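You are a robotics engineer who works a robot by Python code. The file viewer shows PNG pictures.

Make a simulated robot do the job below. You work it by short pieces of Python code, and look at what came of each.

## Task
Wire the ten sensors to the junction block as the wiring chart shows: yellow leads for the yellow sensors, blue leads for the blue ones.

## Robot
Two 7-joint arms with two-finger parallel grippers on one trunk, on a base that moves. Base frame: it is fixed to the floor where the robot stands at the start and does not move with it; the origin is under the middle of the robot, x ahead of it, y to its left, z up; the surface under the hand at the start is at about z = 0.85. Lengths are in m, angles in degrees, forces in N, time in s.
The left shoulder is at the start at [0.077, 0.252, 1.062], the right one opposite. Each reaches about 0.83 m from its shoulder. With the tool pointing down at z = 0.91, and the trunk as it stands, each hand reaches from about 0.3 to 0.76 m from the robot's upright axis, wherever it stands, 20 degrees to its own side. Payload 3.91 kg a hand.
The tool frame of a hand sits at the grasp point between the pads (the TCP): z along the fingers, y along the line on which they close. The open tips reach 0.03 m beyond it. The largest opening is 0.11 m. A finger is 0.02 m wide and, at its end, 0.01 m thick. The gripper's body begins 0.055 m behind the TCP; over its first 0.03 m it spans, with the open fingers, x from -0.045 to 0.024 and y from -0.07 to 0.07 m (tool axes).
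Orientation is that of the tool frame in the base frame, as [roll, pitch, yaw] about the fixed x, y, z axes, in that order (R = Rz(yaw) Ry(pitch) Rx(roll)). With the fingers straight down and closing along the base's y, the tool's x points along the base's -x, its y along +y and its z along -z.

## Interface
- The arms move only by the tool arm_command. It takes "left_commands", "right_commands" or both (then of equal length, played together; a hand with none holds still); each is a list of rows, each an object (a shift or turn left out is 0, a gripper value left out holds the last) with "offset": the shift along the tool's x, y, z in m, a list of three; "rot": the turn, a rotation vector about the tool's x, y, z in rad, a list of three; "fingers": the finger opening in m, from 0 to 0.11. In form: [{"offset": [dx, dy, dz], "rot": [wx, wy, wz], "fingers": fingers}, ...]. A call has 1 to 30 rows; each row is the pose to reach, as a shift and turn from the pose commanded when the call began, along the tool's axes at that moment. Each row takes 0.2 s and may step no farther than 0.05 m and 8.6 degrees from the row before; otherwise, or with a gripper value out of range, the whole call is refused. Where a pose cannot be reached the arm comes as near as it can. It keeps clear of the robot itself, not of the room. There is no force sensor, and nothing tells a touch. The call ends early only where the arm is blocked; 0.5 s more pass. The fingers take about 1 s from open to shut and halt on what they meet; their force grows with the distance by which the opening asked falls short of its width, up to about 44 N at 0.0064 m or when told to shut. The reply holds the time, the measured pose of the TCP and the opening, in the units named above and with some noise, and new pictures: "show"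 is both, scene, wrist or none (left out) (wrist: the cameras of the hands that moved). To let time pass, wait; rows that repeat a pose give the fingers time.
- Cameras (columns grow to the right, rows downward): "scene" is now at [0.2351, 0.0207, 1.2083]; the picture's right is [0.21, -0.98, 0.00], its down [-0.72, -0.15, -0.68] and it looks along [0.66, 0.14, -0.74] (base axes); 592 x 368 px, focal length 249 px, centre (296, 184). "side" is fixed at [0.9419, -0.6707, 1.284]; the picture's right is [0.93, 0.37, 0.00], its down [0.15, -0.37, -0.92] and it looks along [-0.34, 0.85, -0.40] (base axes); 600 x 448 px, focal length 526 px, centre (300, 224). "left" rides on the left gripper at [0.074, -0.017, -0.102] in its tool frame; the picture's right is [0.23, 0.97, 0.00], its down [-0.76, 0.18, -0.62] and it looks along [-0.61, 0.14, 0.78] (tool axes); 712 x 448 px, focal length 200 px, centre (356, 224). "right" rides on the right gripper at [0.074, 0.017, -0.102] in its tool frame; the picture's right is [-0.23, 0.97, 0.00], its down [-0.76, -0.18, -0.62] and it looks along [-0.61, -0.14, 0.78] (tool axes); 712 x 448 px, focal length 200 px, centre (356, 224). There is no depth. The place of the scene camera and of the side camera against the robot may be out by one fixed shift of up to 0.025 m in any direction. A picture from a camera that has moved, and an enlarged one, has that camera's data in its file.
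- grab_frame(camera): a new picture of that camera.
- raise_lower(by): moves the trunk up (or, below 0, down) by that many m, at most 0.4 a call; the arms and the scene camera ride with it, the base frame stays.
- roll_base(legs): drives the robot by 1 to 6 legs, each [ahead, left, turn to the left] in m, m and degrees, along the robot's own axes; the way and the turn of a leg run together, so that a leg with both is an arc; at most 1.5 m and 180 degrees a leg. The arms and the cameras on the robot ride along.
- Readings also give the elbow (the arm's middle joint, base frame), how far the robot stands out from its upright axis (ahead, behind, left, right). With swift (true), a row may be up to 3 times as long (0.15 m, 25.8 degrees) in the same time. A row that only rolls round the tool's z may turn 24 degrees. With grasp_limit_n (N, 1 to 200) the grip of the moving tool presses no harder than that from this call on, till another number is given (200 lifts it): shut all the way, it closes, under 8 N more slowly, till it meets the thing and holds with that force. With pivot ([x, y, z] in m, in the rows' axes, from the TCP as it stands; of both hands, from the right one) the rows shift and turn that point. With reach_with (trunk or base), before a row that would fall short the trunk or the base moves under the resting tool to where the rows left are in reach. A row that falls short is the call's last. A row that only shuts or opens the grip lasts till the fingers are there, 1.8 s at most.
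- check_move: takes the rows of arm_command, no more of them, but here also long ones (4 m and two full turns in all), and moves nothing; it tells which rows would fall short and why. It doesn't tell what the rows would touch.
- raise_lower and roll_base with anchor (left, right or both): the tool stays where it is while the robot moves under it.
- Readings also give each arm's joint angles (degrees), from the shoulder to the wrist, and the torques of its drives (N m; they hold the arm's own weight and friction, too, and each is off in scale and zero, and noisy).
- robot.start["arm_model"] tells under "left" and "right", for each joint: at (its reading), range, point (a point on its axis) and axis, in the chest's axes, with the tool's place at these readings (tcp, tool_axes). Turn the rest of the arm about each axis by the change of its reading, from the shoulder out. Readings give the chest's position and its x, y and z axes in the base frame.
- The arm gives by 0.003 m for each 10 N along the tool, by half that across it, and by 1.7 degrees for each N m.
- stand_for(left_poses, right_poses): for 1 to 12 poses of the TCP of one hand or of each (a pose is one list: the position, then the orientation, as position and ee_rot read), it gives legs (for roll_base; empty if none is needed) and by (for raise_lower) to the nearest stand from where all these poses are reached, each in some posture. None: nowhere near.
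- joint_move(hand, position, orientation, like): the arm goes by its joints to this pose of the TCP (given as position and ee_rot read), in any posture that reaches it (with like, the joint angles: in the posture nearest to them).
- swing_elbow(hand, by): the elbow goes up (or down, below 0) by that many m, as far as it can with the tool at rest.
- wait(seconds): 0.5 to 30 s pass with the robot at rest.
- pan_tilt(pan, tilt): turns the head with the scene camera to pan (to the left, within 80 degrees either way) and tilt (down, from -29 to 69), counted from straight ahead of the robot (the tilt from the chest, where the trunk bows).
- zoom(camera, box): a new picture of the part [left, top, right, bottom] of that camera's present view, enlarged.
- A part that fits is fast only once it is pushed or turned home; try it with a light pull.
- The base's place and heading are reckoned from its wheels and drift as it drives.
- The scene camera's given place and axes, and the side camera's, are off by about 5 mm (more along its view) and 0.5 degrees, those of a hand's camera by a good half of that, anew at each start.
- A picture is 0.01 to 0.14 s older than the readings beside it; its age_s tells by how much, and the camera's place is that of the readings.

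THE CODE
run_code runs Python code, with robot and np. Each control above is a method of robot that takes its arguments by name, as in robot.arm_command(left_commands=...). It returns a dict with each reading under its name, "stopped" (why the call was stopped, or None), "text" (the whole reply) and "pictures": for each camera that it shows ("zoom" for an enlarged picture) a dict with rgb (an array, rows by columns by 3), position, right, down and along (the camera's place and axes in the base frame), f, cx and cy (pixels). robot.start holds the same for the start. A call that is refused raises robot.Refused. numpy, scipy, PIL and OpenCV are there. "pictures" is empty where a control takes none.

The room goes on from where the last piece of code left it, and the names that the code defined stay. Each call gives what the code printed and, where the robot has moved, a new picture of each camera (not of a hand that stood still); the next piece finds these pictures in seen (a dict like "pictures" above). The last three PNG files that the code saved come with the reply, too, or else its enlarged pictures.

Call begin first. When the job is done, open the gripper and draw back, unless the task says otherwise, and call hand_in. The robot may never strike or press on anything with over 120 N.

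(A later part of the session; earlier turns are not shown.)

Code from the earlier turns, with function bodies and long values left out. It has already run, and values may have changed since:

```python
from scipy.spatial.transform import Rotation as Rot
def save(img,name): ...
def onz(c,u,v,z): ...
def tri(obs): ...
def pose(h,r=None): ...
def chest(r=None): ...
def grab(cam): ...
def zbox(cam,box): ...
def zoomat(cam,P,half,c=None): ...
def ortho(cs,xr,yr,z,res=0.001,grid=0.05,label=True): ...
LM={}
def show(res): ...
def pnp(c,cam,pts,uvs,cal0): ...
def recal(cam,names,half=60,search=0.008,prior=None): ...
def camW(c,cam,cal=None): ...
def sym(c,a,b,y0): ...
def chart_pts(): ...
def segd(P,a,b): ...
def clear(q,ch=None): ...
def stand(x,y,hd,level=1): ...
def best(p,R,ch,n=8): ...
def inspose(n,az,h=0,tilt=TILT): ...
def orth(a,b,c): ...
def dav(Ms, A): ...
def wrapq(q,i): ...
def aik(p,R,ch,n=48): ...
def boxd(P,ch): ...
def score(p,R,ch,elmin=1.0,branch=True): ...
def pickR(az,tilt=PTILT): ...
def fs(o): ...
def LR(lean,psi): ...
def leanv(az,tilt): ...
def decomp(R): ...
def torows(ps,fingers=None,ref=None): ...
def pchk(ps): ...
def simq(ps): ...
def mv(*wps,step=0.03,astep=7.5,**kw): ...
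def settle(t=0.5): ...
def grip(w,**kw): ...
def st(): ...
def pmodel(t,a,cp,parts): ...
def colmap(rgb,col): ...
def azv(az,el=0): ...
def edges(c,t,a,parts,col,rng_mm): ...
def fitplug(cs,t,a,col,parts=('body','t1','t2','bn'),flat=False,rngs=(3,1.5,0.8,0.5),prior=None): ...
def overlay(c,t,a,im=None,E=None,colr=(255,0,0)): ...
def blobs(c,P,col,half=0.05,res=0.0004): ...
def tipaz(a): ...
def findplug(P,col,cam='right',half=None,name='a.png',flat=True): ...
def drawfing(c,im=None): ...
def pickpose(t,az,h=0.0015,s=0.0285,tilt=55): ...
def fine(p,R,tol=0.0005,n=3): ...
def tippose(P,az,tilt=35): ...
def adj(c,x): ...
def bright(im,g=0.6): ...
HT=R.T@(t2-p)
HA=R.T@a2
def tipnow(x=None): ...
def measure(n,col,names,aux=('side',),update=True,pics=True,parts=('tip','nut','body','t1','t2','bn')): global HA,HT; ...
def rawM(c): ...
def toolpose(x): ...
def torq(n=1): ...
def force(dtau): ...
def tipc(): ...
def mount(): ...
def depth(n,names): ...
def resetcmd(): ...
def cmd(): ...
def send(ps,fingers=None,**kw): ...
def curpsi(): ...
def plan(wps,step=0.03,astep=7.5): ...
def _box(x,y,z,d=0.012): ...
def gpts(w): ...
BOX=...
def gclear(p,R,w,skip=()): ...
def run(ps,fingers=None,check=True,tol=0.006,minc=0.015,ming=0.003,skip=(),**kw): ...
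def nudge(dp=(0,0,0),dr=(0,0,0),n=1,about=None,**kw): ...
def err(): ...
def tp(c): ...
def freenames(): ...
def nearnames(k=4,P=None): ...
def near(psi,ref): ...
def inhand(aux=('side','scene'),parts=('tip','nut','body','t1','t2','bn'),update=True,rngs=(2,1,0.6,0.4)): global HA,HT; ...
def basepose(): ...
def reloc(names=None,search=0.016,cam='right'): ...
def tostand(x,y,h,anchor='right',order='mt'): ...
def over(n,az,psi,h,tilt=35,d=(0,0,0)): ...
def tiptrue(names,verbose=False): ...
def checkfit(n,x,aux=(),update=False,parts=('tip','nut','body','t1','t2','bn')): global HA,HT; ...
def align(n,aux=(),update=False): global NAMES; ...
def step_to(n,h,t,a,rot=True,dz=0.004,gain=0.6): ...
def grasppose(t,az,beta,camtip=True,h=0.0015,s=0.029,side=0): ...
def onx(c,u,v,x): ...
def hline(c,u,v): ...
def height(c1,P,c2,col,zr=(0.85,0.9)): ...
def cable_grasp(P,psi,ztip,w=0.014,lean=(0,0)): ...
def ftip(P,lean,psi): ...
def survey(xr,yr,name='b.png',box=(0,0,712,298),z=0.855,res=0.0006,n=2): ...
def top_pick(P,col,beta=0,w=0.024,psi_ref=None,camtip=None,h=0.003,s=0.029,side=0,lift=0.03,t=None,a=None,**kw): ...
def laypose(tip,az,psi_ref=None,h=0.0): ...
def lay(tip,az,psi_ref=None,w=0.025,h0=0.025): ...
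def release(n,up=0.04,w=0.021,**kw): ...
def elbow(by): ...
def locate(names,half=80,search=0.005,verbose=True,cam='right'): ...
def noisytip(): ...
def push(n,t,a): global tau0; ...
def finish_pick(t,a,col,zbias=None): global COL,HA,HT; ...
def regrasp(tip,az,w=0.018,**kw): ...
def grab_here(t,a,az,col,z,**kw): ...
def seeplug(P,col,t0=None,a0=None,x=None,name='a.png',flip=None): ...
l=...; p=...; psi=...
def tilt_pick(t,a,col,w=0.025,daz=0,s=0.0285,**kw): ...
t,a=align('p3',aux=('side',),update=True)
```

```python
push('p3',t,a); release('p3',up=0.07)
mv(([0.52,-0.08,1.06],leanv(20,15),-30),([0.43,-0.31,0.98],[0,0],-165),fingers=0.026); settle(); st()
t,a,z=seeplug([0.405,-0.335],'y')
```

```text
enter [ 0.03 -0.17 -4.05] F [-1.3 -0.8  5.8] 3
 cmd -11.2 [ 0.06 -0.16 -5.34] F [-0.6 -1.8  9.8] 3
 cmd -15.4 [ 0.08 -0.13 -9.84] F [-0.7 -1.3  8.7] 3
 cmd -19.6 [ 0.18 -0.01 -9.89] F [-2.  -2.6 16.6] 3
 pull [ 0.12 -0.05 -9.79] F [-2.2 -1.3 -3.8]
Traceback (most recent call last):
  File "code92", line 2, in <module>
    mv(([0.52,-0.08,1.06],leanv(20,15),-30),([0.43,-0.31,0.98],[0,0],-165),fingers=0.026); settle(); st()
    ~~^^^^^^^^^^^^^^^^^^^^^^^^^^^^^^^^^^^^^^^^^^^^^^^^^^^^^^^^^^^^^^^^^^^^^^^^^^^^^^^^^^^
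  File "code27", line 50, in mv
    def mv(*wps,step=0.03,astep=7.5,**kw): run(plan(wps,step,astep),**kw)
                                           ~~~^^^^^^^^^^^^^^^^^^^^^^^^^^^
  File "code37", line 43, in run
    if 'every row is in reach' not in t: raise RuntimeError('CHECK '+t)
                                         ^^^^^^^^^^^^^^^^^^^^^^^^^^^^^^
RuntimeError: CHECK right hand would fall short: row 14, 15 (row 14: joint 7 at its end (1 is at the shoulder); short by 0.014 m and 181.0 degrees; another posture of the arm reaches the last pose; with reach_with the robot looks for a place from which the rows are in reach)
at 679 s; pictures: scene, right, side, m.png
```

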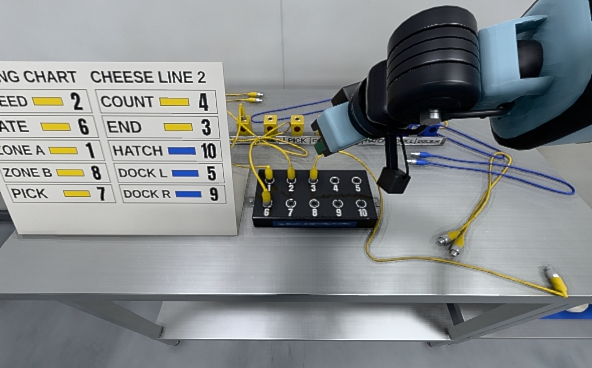

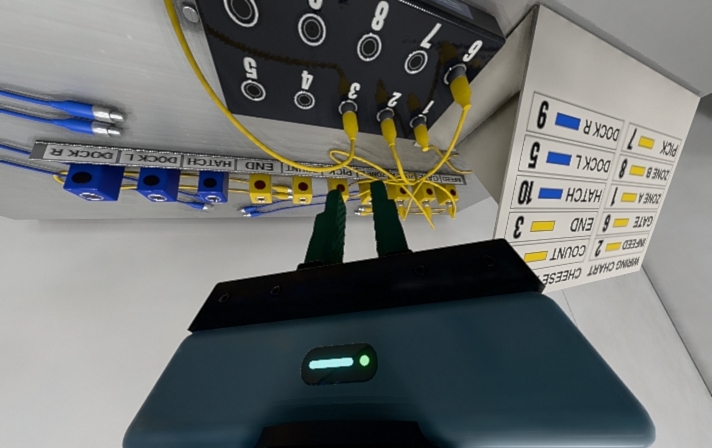

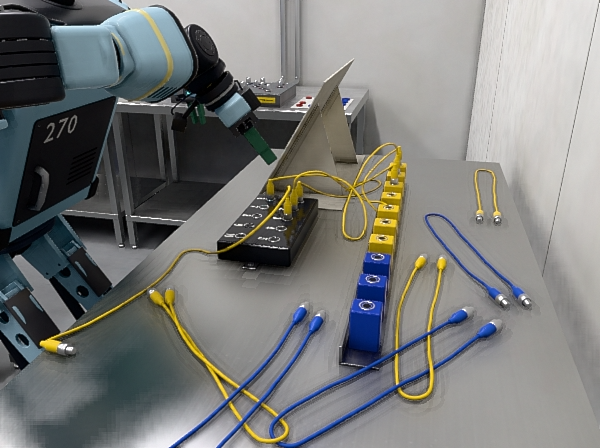

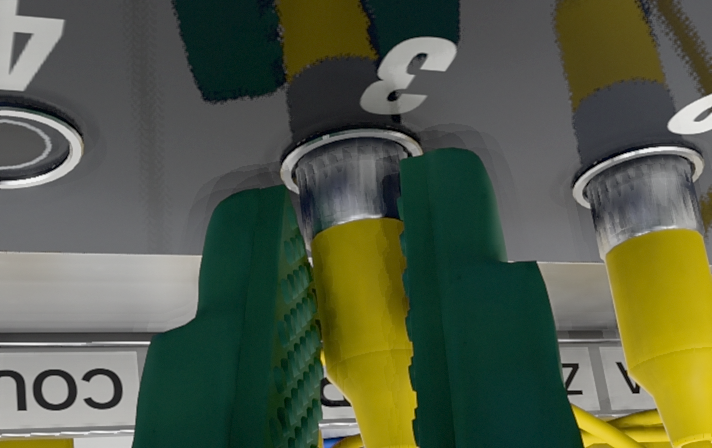

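```python
def torows(ps,fingers=None,ref=None):
    p0,Ra=ref or cmd(); rows=[]; wp=np.zeros(3)
    for p,R in ps:
        w=Rot.from_matrix(Ra.T@R).as_rotvec(); n=np.linalg.norm(w)
        if n>1e-6:
            w2=w*(1-2*np.pi/n)
            if np.linalg.norm(w2-wp)<np.linalg.norm(w-wp): w=w2
        wp=w; row={'offset':(Ra.T@(p-p0)).tolist(),'rot':w.tolist()}
        if fingers is not None: row['fingers']=float(fingers)
        rows.append(row)
    return rows
mv(([0.52,-0.08,1.06],leanv(20,15),-30),([0.43,-0.31,0.98],[0,0],-165),fingers=0.026); settle(); st()
t,a,z=seeplug([0.405,-0.335],'y')
```

```text
p [ 0.4302 -0.3105  0.9809] az 0.0 tilt 0.0 psi -165.0 w 0.0263 q [120.2, 84.7, -91.6, 121.7, -87.8, 92.4, 22.1] elb [ 0.167 -0.473  1.156] clr [0.476 0.236 0.525]
Traceback (most recent call last):
  File "code93", line 13, in <module>
    t,a,z=seeplug([0.405,-0.335],'y')
          ~~~~~~~^^^^^^^^^^^^^^^^^^^^
  File "code88", line 8, in seeplug
    if not b: save(z['rgb'],name); raise RuntimeError('no plug')
                                   ^^^^^^^^^^^^^^^^^^^^^^^^^^^^^
RuntimeError: no plug
at 686 s; pictures: scene, right, side, a.png
```

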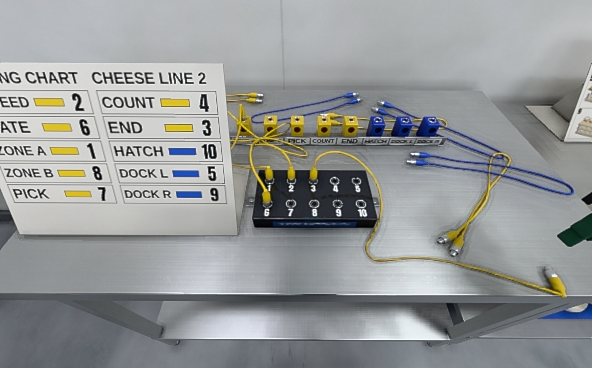

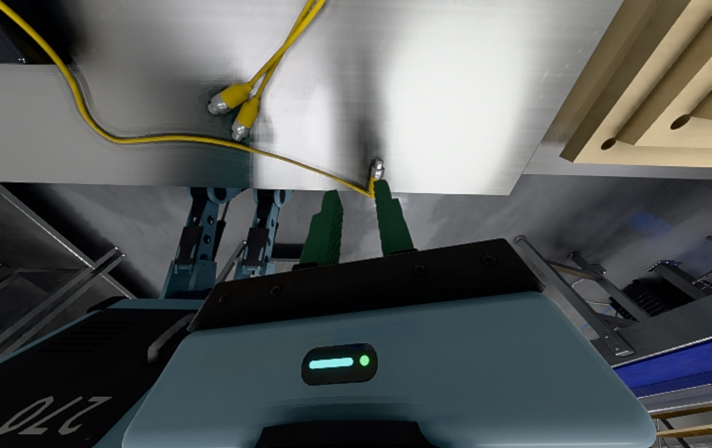

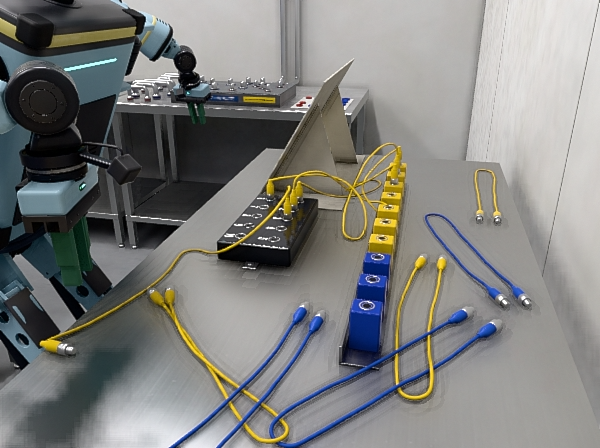

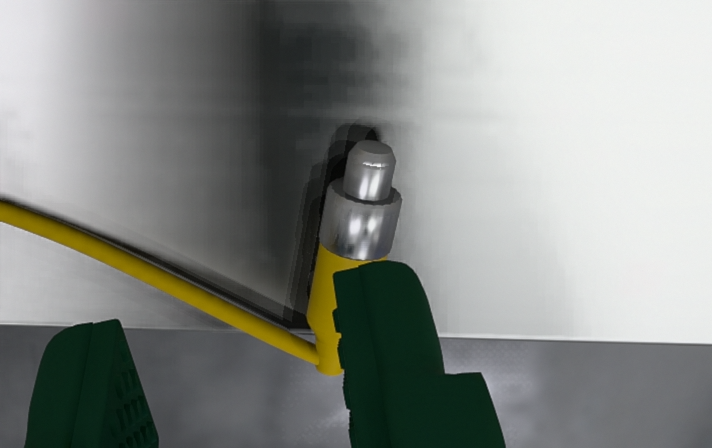

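```python
c=grab('right'); T0=onz(c,379,163,0.8573); Rr=onz(c,371,196,0.8573); a=(Rr-T0)/np.linalg.norm(Rr-T0); print(T0,Rr,tipaz(a))
t=Rr-a*0.0515
top_pick(None,'y',camtip=True,psi_ref=-180,t=t,a=a,s=0.024,w=0.026)
t,a=lay([0.60,-0.13],62)
mv((cmd()[0]+[-0.01,-0.02,0.02],leanv(62,30),-118)); settle(); st()
t,a,z=seeplug(t+a*0.03,'y')
```

```text
[ 0.4178 -0.3365  0.8573] [ 0.3729 -0.3306  0.8573] -7.521489031738448
 plug body [ 0.3915 -0.3355] az -5.2 60 56 0.048
 plug body [ 0.3923 -0.3355] az -5.3 60 54 0.045
 width 0.0132 psi -185.28492272968285
p [ 0.5787 -0.1706  0.9535] az 62.0 tilt 30.0 psi -118.0 w 0.0254 q [107.4, 63.7, -84.9, 103.8, -81.9, 61.2, -25.2] elb [ 0.279 -0.428  1.127] clr [0.363 0.203 0.433]
Traceback (most recent call last):
  File "code94", line 6, in <module>
    t,a,z=seeplug(t+a*0.03,'y')
          ~~~~~~~^^^^^^^^^^^^^^
  File "code88", line 8, in seeplug
    if not b: save(z['rgb'],name); raise RuntimeError('no plug')
                                   ^^^^^^^^^^^^^^^^^^^^^^^^^^^^^
RuntimeError: no plug
at 702 s; pictures: scene, right, side, a.png
```

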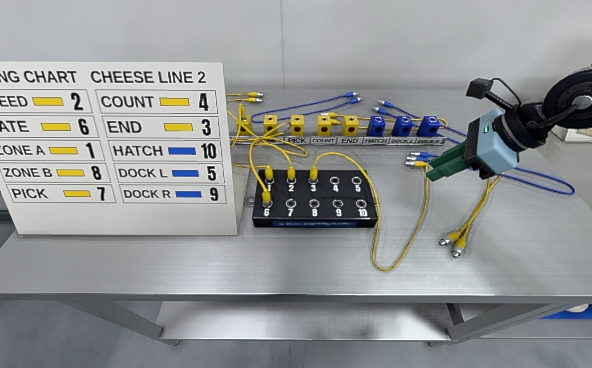

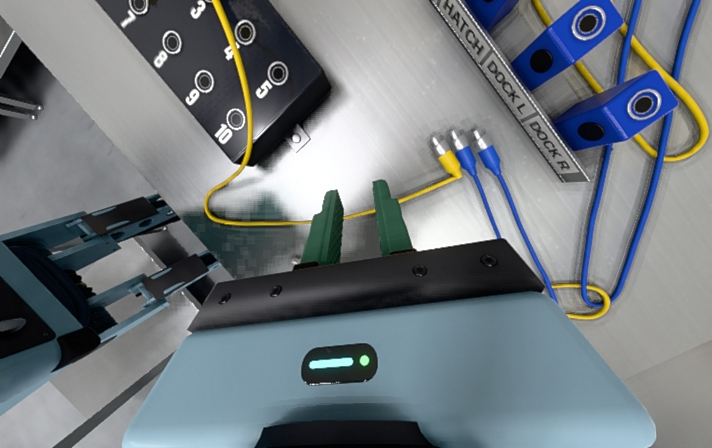

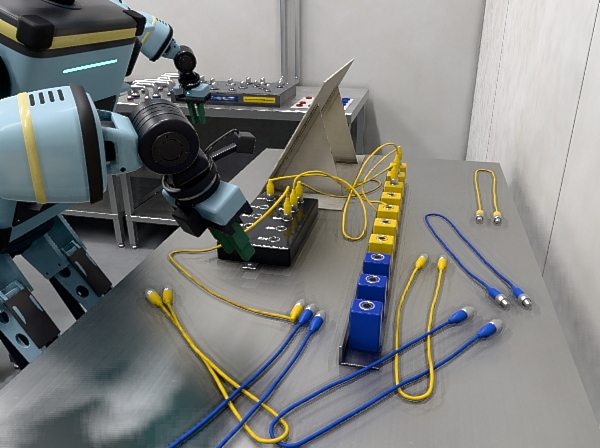

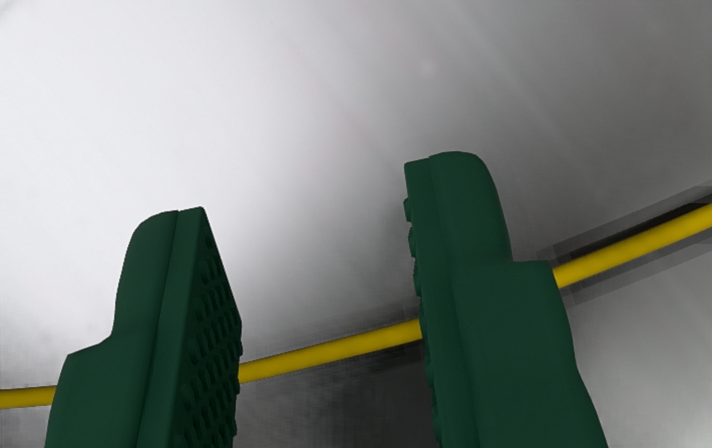

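```python
c=grab('right'); z2=zoomat('side',[0.64,-0.19,0.855],50)
P1=onz(c,458,177,0.856); P2=onz(c,430,188,0.854); print(P1,P2, height(c,P2,z2,'y',(0.845,0.88)))
d=P1-P2; azc=np.degrees(np.arctan2(d[1],d[0])); print(azc)
mv(([0.63,-0.19,0.95],[0,0],azc-180),fingers=0.014)
cable_grasp(P2[:2],azc-180,0.8505)
nudge([-0.012,0.0,-0.012],n=3); nudge([0.0,0.075,0],n=10); nudge([0.012,0,-0.006],n=3); settle(); grip(0.02); settle(); nudge([0,0,0.06],n=4); settle()
z=zoomat('right',[0.67,-0.12,0.857],110)
save(ortho([grab('right'),z],(0.58,0.76),(-0.24,-0.02),0.857,0.0003,0.02),'b.png')
```

```text
[ 0.673  -0.2078  0.856 ] [ 0.6444 -0.1991  0.854 ] [array([ 0.6442, -0.1989,  0.855 ])]
-16.995836426451913
width 0.003 bias [-1.4919 -0.6576  1.0317]
at 720 s; pictures: scene, right, side, a.png, b.png
```

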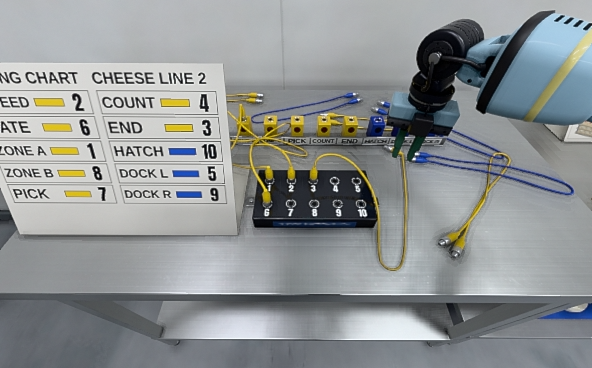

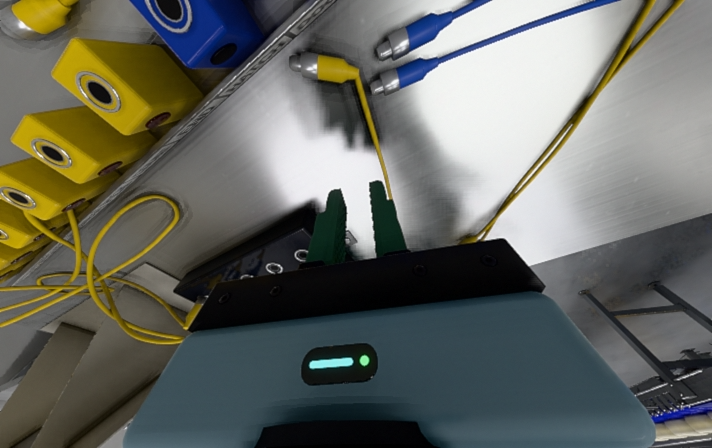

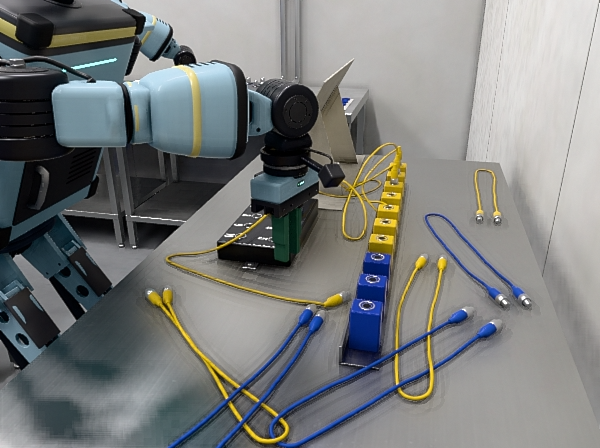

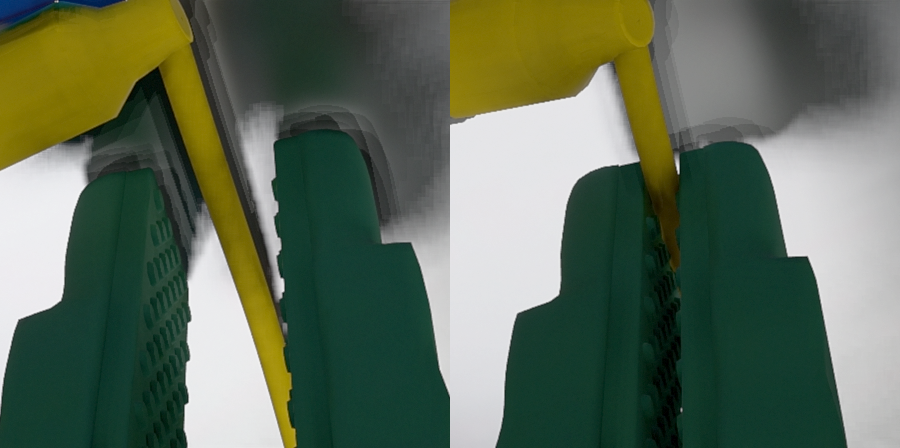

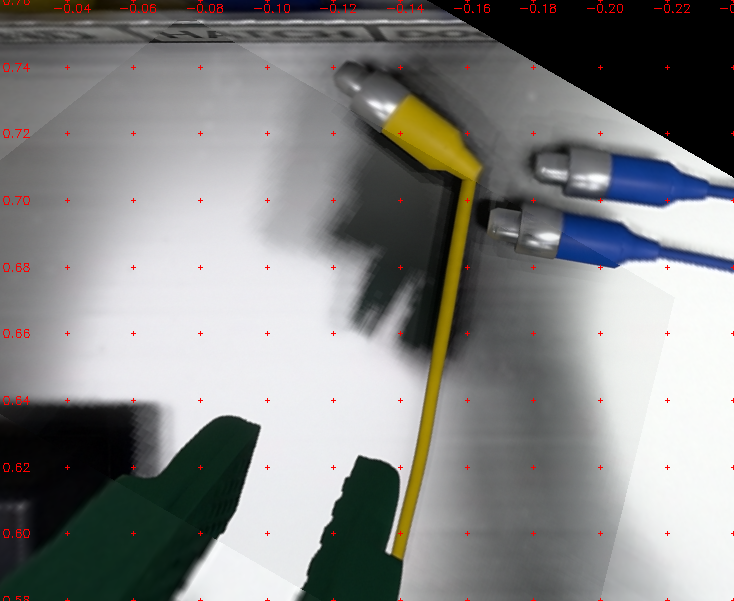

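```python
a=-azv(52); t=np.array([0.739,-0.121,0.8573])
mv(([0.70,-0.16,0.95],leanv(52,10),-128),fingers=0.021); settle()
top_pick(None,'y',camtip=True,psi_ref=-128,t=t,a=a,s=0.032,w=0.0205,ming=0.001)
t,a=lay([0.735,-0.125],-2,w=0.022)
mv((cmd()[0]+[-0.02,0,0.01],leanv(0,30),-180)); settle(); st()
t,a,z=seeplug(t+a*0.03,'y',t,a)
p,l,psi=pickpose(t,tipaz(a)); psi=near(psi,-170); print(gclear(p,LR(l,psi),0.024),pchk(plan([(p,l,psi)])))
```

```text
plug body [ 0.7205 -0.1456] az 52.2 63 60 0.083
 plug body [ 0.7215 -0.1455] az 52.2 61 60 0.097
Traceback (most recent call last):
  File "code96", line 3, in <module>
    top_pick(None,'y',camtip=True,psi_ref=-128,t=t,a=a,s=0.032,w=0.0205,ming=0.001)
    ~~~~~~~~^^^^^^^^^^^^^^^^^^^^^^^^^^^^^^^^^^^^^^^^^^^^^^^^^^^^^^^^^^^^^^^^^^^^^^^
  File "code56", line 15, in top_pick
    mv((pp-bias,l,psi),step=0.005,**kw); settle()
    ~~^^^^^^^^^^^^^^^^^^^^^^^^^^^^^^^^^
  File "code27", line 50, in mv
    def mv(*wps,step=0.03,astep=7.5,**kw): run(plan(wps,step,astep),**kw)
                                           ~~~^^^^^^^^^^^^^^^^^^^^^^^^^^^
  File "code37", line 47, in run
    if g[0]<ming: raise RuntimeError('GRIPPER CLEARANCE %s %s'%g)
                  ^^^^^^^^^^^^^^^^^^^^^^^^^^^^^^^^^^^^^^^^^^^^^^^
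RuntimeError: GRIPPER CLEARANCE 0.0001 rail
at 726 s; pictures: scene, right, side, a.png
```

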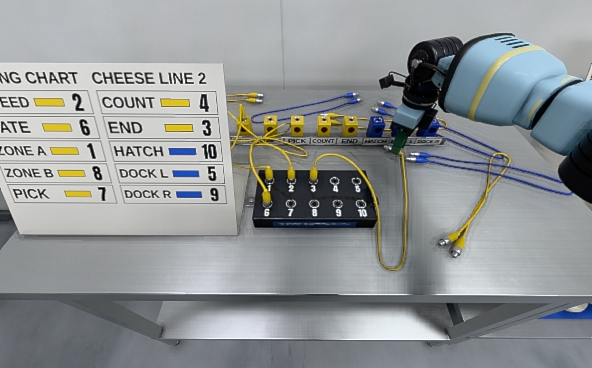

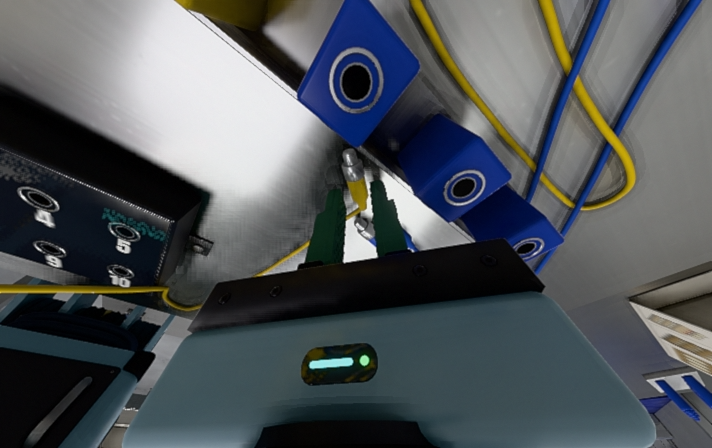

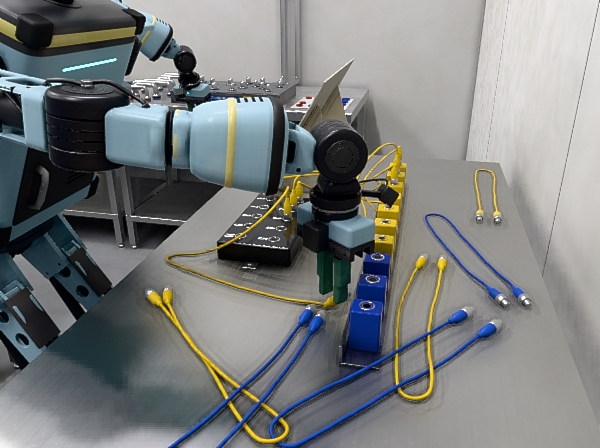

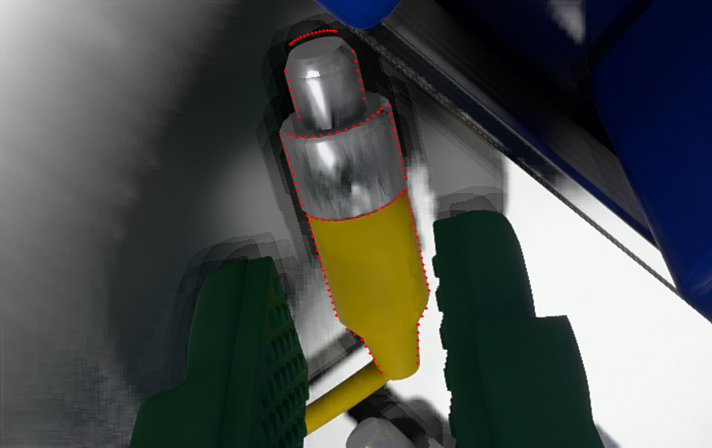

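```python
BOX['rail']=([0.747,-0.28,0.8],[0.80,0.42,0.872])
t,a,z=seeplug([0.7215,-0.1455],'y',np.array([0.7405,-0.121,0.8573]),-azv(52))
top_pick(None,'y',camtip=True,psi_ref=-128,t=t,a=a,s=0.035,w=0.0205,ming=0.001)
t,a=lay([0.735,-0.125],-2,w=0.022)
mv((cmd()[0]+[-0.02,0,0.01],leanv(0,30),-180)); settle(); st()
t,a,z=seeplug(t+a*0.03,'y',t,a)
p,l,psi=pickpose(t,tipaz(a)); psi=near(psi,-170); print(gclear(p,LR(l,psi),0.024),pchk(plan([(p,l,psi)])))
```

```text
plug body [ 0.7215 -0.1455] az 52.2 61 60 0.08
 plug body [ 0.7208 -0.1453] az 52.2 63 52 0.098
 plug body [ 0.7207 -0.1457] az 52.3 62 60 0.064
 width 0.0134 psi -127.71544689245417
p [ 0.6826 -0.1283  0.9437] az 0.0 tilt 30.0 psi -180.0 w 0.0222 q [115.1, 42.0, -97.1, 93.0, -116.0, 65.1, 58.1] elb [ 0.373 -0.348  1.149] clr [0.276 0.202 0.36 ]
 plug body [ 0.7054 -0.1275] az 5.3 65 60 0.014
(0.015, 'block') every row is in reach
at 739 s; pictures: scene, right, side, a.png
```

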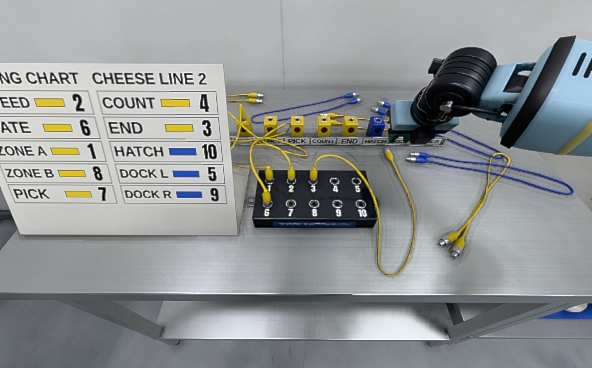

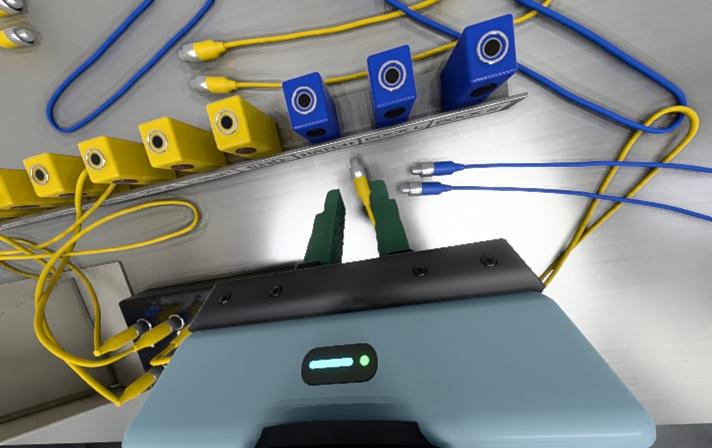

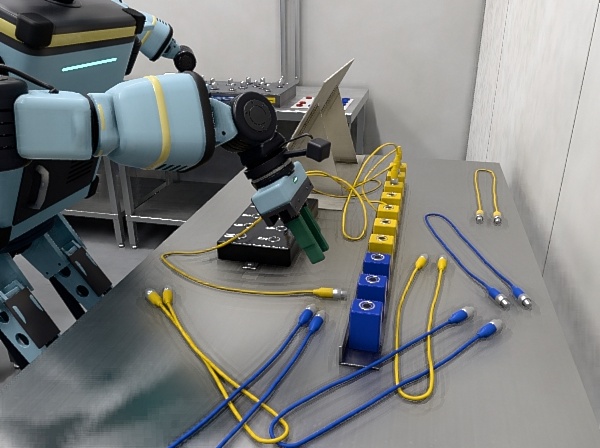

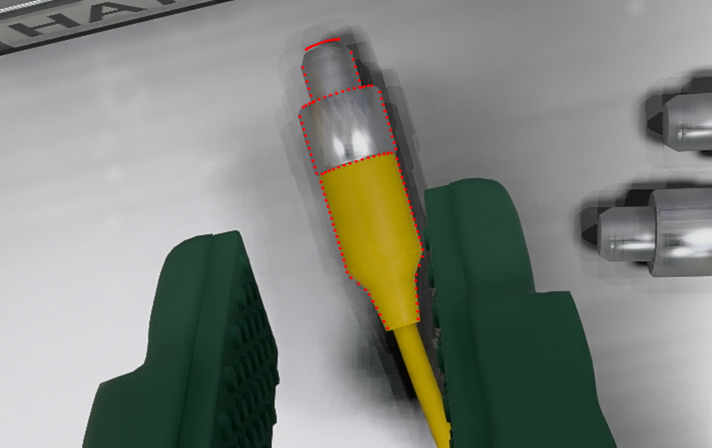

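```python
tilt_pick(t,a,'y')
mv(([0.69,-0.12,1.02],leanv(25,35),-170),([0.70,-0.08,1.2],leanv(20,50),-120),([0.72,0.0,1.40],leanv(20,75),-70),step=0.02); settle(); st()
z2=zbox('side',[220,40,480,300]); save(z2['rgb'],'b.png')
```

```text
plug body [ 0.7055 -0.1261] az 5.2 65 58 0.041
 plug body [ 0.7054 -0.125 ] az 5.5 65 58 0.052
locate ['HATCH', 'DOCKL', 'END'] shift mm [-0.    0.51  0.4 ] deg [ 0.13  0.02 -0.12] res 0.6
 plug body [ 0.7062 -0.1264] az 5.3 45 38 0.099
 width 0.0133 HT [11.3046  0.1637 50.9397] HA [-0.5723  0.0002 -0.82  ] corner h 1.0
p [ 0.7203 -0.0015  1.4004] az 20.0 tilt 75.0 psi -70.0 w 0.0133 q [150.2, 27.9, -91.1, 76.6, -107.9, 49.2, -46.4] elb [ 0.359 -0.275  1.325] clr [0.313 0.407 0.367]
at 752 s; pictures: scene, right, side, a.png, b.png
```

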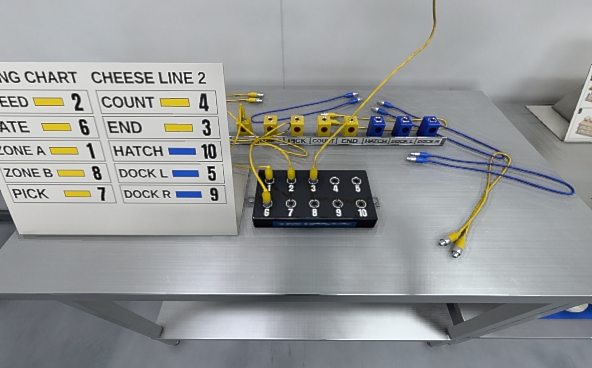

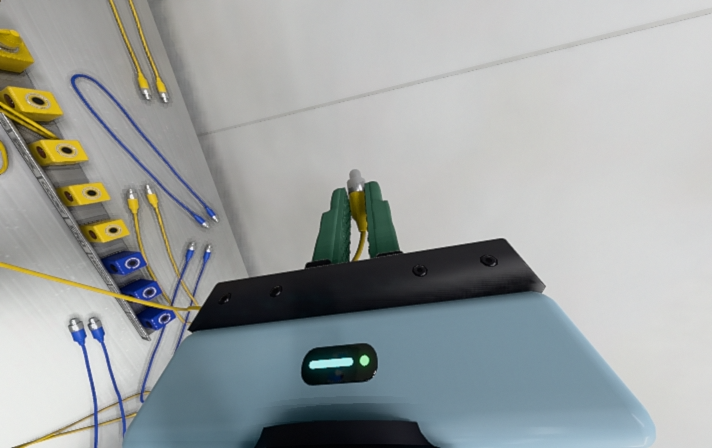

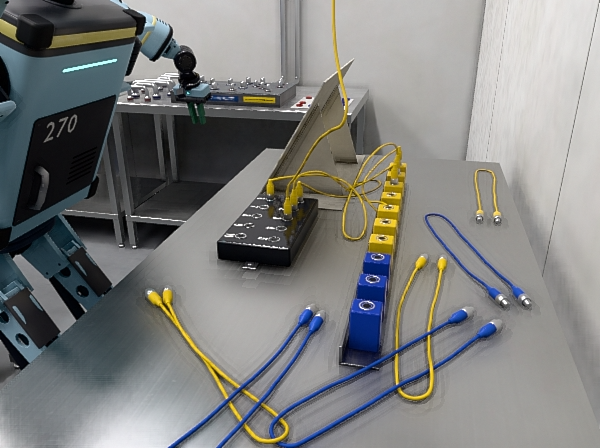

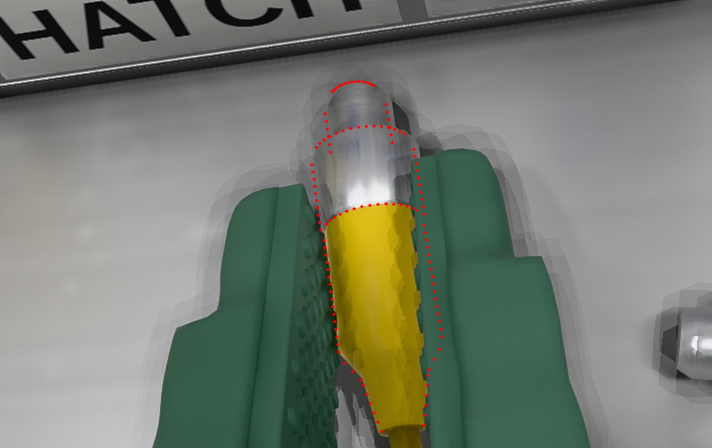

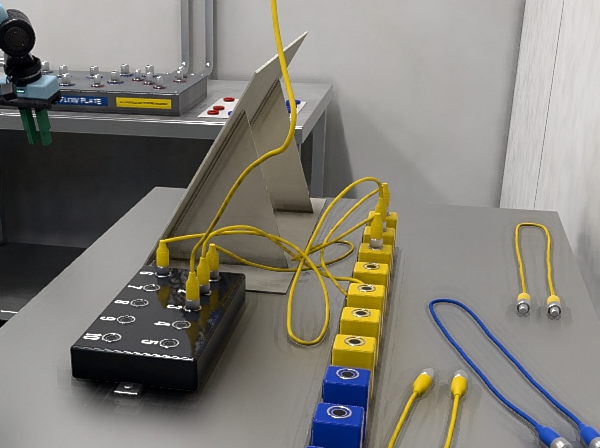

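```python
mv(([0.70,0.22,1.37],leanv(38,78),-50),([0.74,0.24,1.27],leanv(38,70),-30),step=0.015,minc=0.03); settle(); st()
z2=zbox('side',[220,40,480,300]); save(z2['rgb'],'a.png')
mv(([0.76,0.15,1.15],leanv(35,50),0),step=0.012,minc=0.03); settle(); st()
z2=zbox('side',[240,100,480,300]); save(z2['rgb'],'b.png')
```

```text
p [0.7397 0.2396 1.2695] az 38.0 tilt 70.0 psi -30.0 w 0.0133 q [137.5, -0.4, -93.1, 56.4, -103.7, 35.3, -76.2] elb [ 0.413 -0.111  1.271] clr [0.107 0.352 0.339]
p [0.7593 0.1491 1.1513] az 35.0 tilt 50.0 psi 0.0 w 0.0133 q [133.0, 7.1, -97.9, 58.9, -89.4, 46.7, -122.3] elb [ 0.427 -0.155  1.242] clr [0.085 0.323 0.299]
at 762 s; pictures: scene, right, side, a.png, b.png
```

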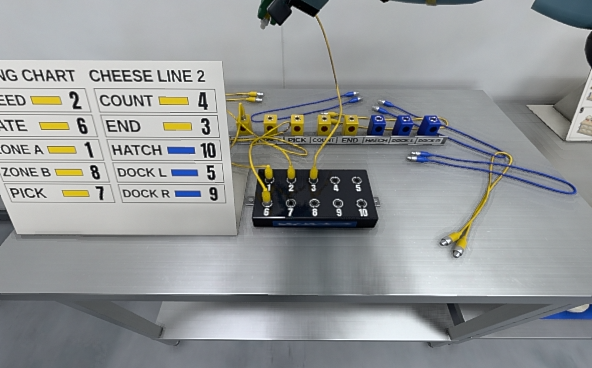

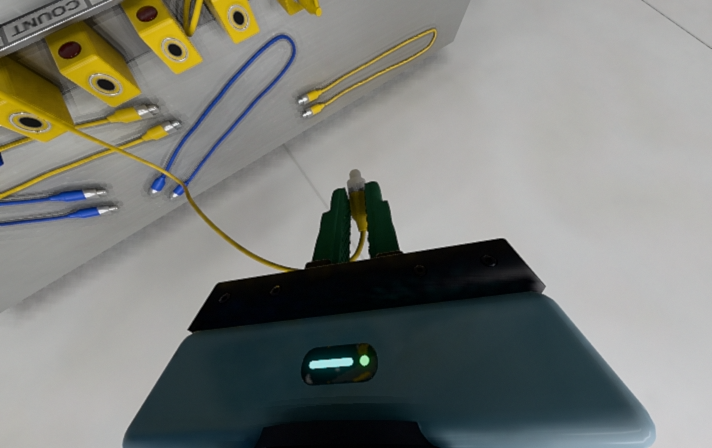

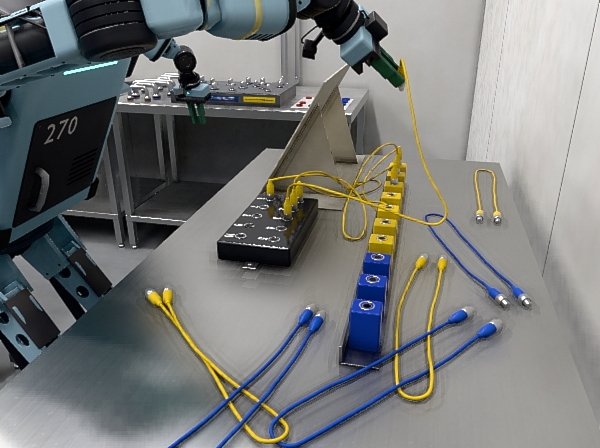

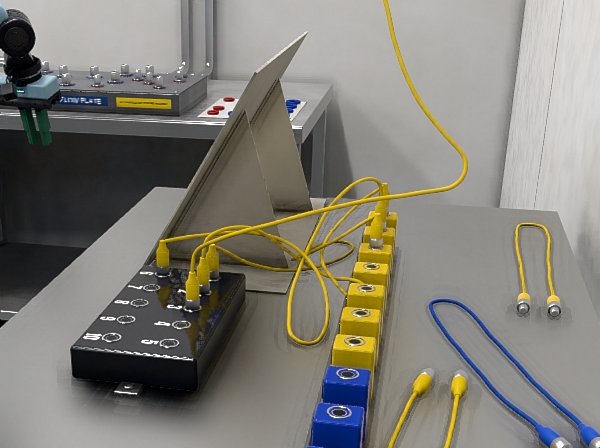

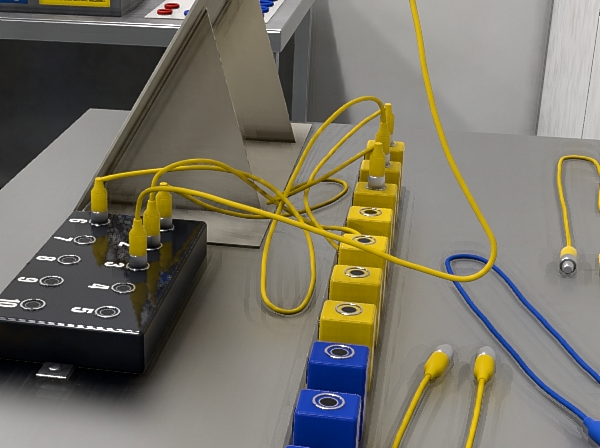

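```python
for az in (0,10,20,30,45): print(az,fs(score(*inspose('END',az),chest())))
mv(over('END',15,15,0.12,d=(0.01,0.03,0)),over('END',15,15,0.05),step=0.012,minc=0.03); settle(); st()
z2=zbox('side',[260,120,500,320]); save(z2['rgb'],'b.png')
```

```text
0  2.0
10  1.9
20  1.3
30  0.3
45  0.8
p [ 0.7564 -0.0377  1.0081] az 15.0 tilt 35.0 psi 15.0 w 0.0133 q [127.5, 25.2, -108.4, 73.0, -97.1, 51.5, -141.1] elb [ 0.413 -0.26   1.207] clr [0.213 0.258 0.29 ]
at 768 s; pictures: scene, right, side, b.png
```

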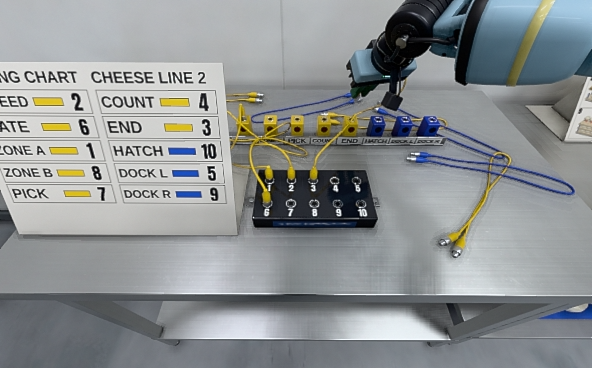

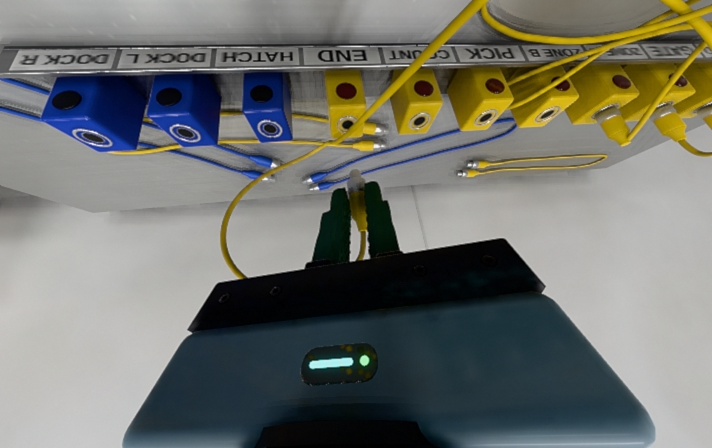

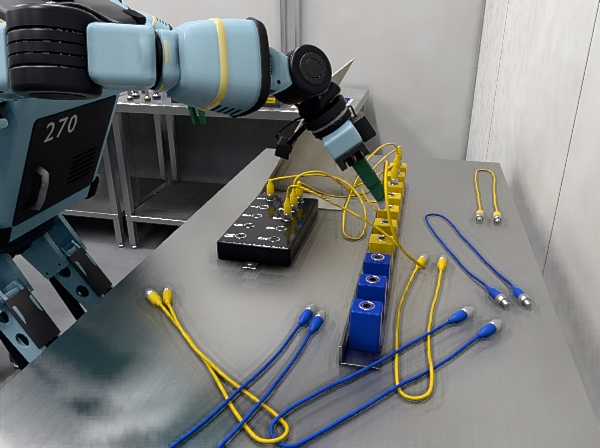

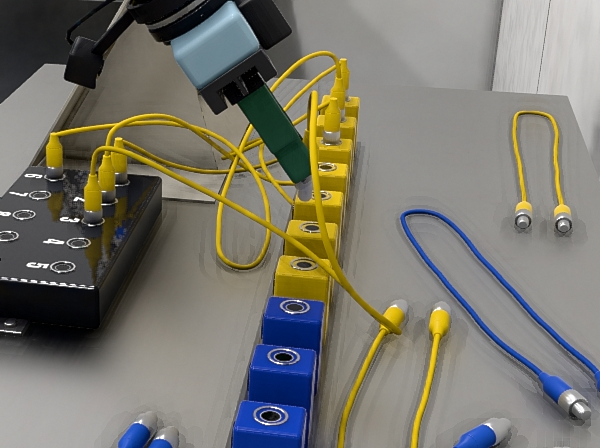

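```python
mv(over('END',15,15,0.07,d=(0.02,0.13,0)),step=0.01,minc=0.03); settle(); st()
z2=zbox('side',[300,150,480,300]); save(z2['rgb'],'a.png')
z2=zoomat('right',LM['END']+[0,0.04,0],160); save(z2['rgb'],'b.png')
```

```text
p [0.7764 0.0924 1.0286] az 15.0 tilt 35.0 psi 15.0 w 0.0133 q [125.3, 3.4, -104.5, 50.8, -94.2, 56.3, -142.5] elb [ 0.437 -0.135  1.2  ] clr [0.096 0.27  0.269]
at 772 s; pictures: scene, right, side, a.png, b.png
```

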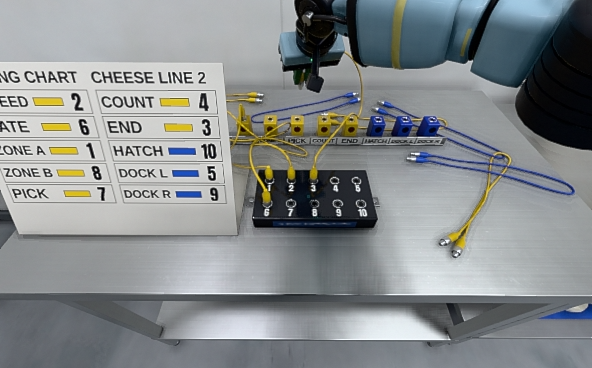

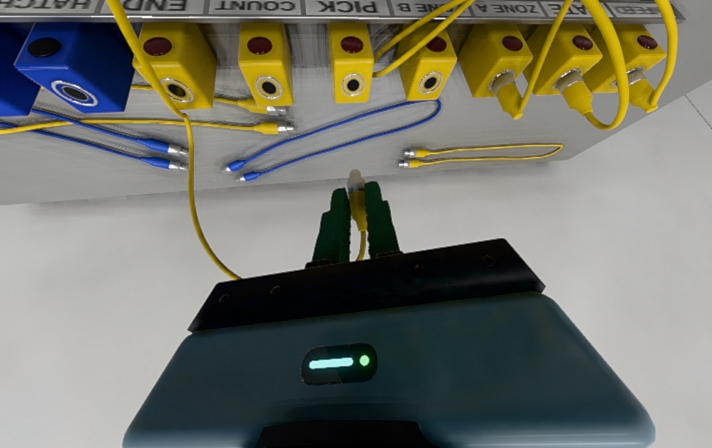

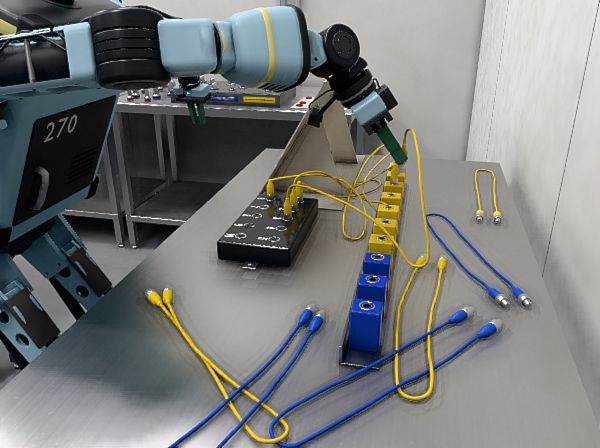

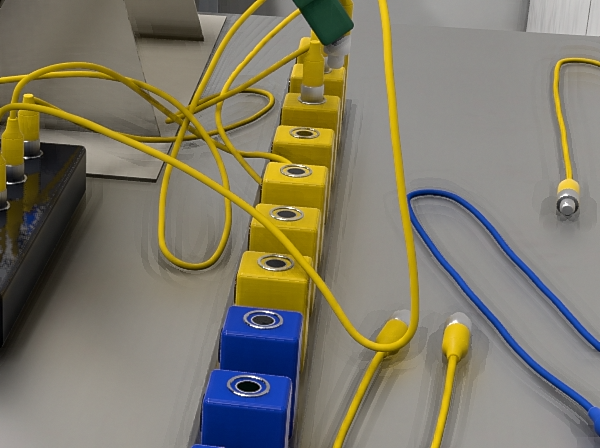

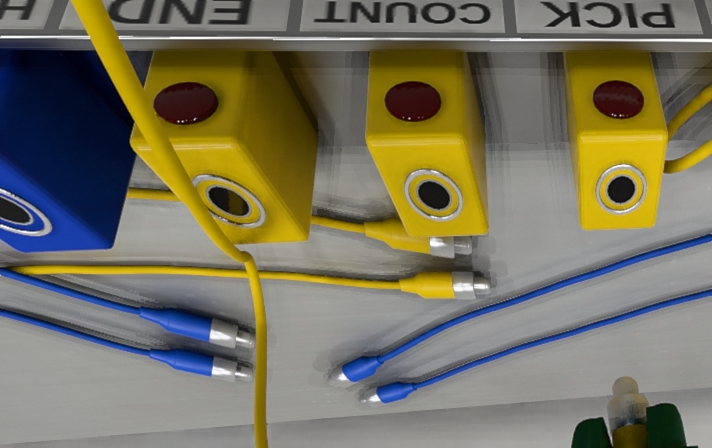

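```python
z1=zoomat('right',LM['END']+[-0.02,0.02,0],130); z2=zoomat('side',LM['END']+[-0.02,0.0,0.0],60)
save(z1['rgb'],'a.png'); save(z2['rgb'],'b.png')
```

```text
at 772 s; pictures: a.png, b.png
```

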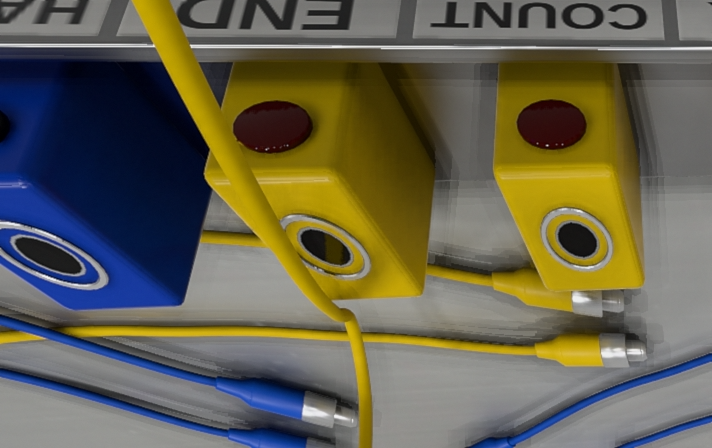

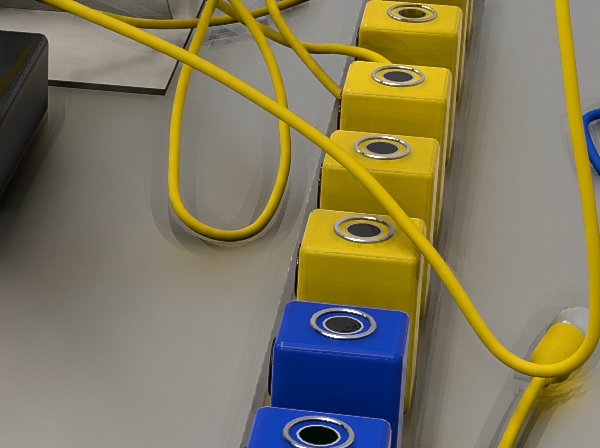

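```python
def poly3d(c1,pts1,c2,pts2):
    pts2=np.array(pts2,float); s=np.linspace(0,len(pts2)-1,300); D=np.c_[np.interp(s,np.arange(len(pts2)),pts2[:,0]),np.interp(s,np.arange(len(pts2)),pts2[:,1])]
    for u,v in pts1:
        o=[tri([(c1,u,v),(c2,*q)]) for q in D]; X,e=min(o,key=lambda r:r[1][0]); print(X,e)
poly3d(z1,[(150,0),(185,70),(225,150),(262,220),(300,275),(335,312)],z2,[(30,0),(150,42),(250,92),(330,145),(400,215),(450,280),(490,345),(540,372)])
```

```text
[0.7047 0.0023 0.955 ] [0.0, 0.0]
[ 0.7133 -0.0018  0.9532] [0.0001, 0.0001]
[ 0.7265 -0.008   0.9501] [0.0001, 0.0001]
[ 0.7417 -0.0152  0.9461] [0.0001, 0.0001]
[ 0.7605 -0.0232  0.9386] [0.0001, 0.0001]
[ 0.788  -0.0368  0.9206] [0.0, 0.0]
at 772 s; pictures: none, as the robot has not moved
```

```python
mv(over('END',15,15,0.07,d=(0.0,-0.04,0)),step=0.012,minc=0.03); settle()
mv(over('END',15,15,0.008,d=(0.0,-0.04,0)),step=0.008,minc=0.03); settle()
z2=zoomat('right',LM['END']+[0,-0.02,0.01],130); save(z2['rgb'],'a.png')
```

```text
at 778 s; pictures: scene, right, side, a.png
```

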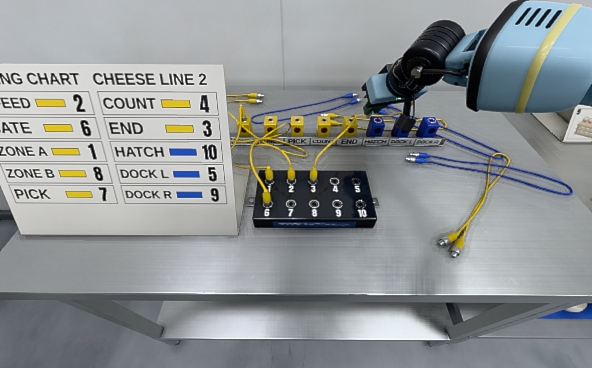

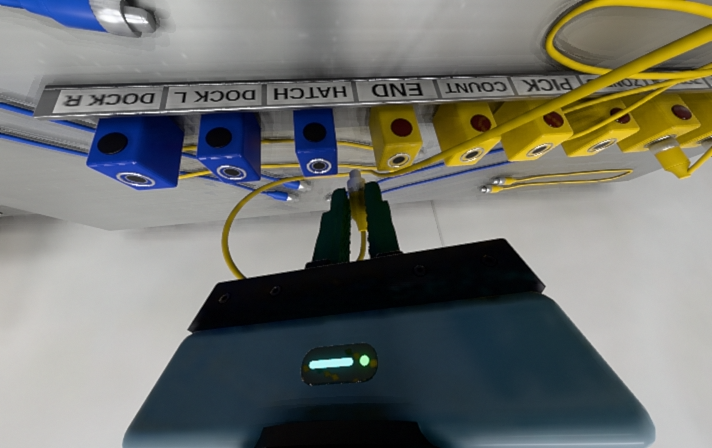

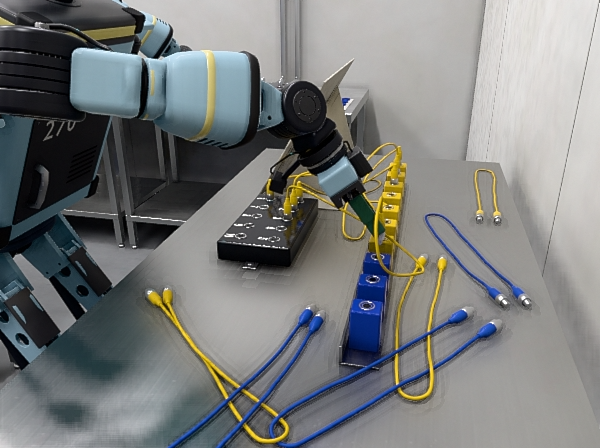

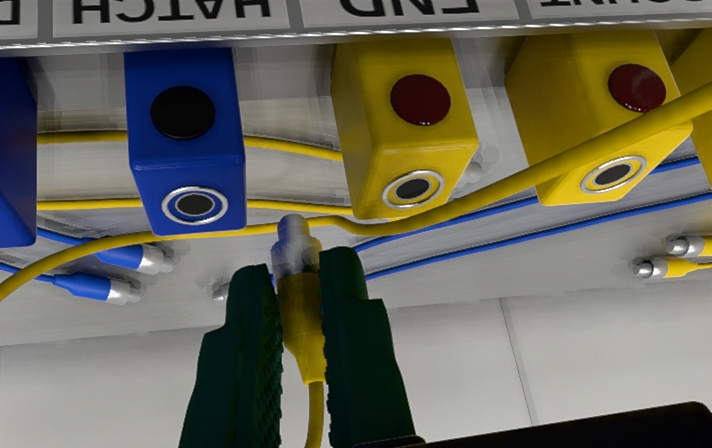

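```python
mv(over('END',15,15,0.007),step=0.005,minc=0.03)
t,a=align('END',aux=('side',),update=False)
```

```text
locate ['END', 'COUNT', 'HATCH', 'DOCKL', 'PICK', 'ZONEB'] shift mm [1.2  0.53 0.95] deg [-0.03  0.01 -0.03] res 1.9
 fit 99 62 0.13 change mm [-0.36 -0.15  0.11] tip-socket [-0.57 -0.2   6.12] lean [-0.   0.4]
 at [-0.19  0.87  9.06] [-0.1 -0. ] ['END', 'COUNT', 'HATCH', 'DOCKL']
 at [-0.25 -0.2   4.18] [-0.1 -0. ] ['END', 'COUNT', 'HATCH', 'DOCKL']
 fit 102 61 0.174 change mm [-0.31 -0.06  0.27] tip-socket [-0.56 -0.26  4.45] lean [-0.7  0.1]
at 783 s; pictures: scene, right, side, m.png
```

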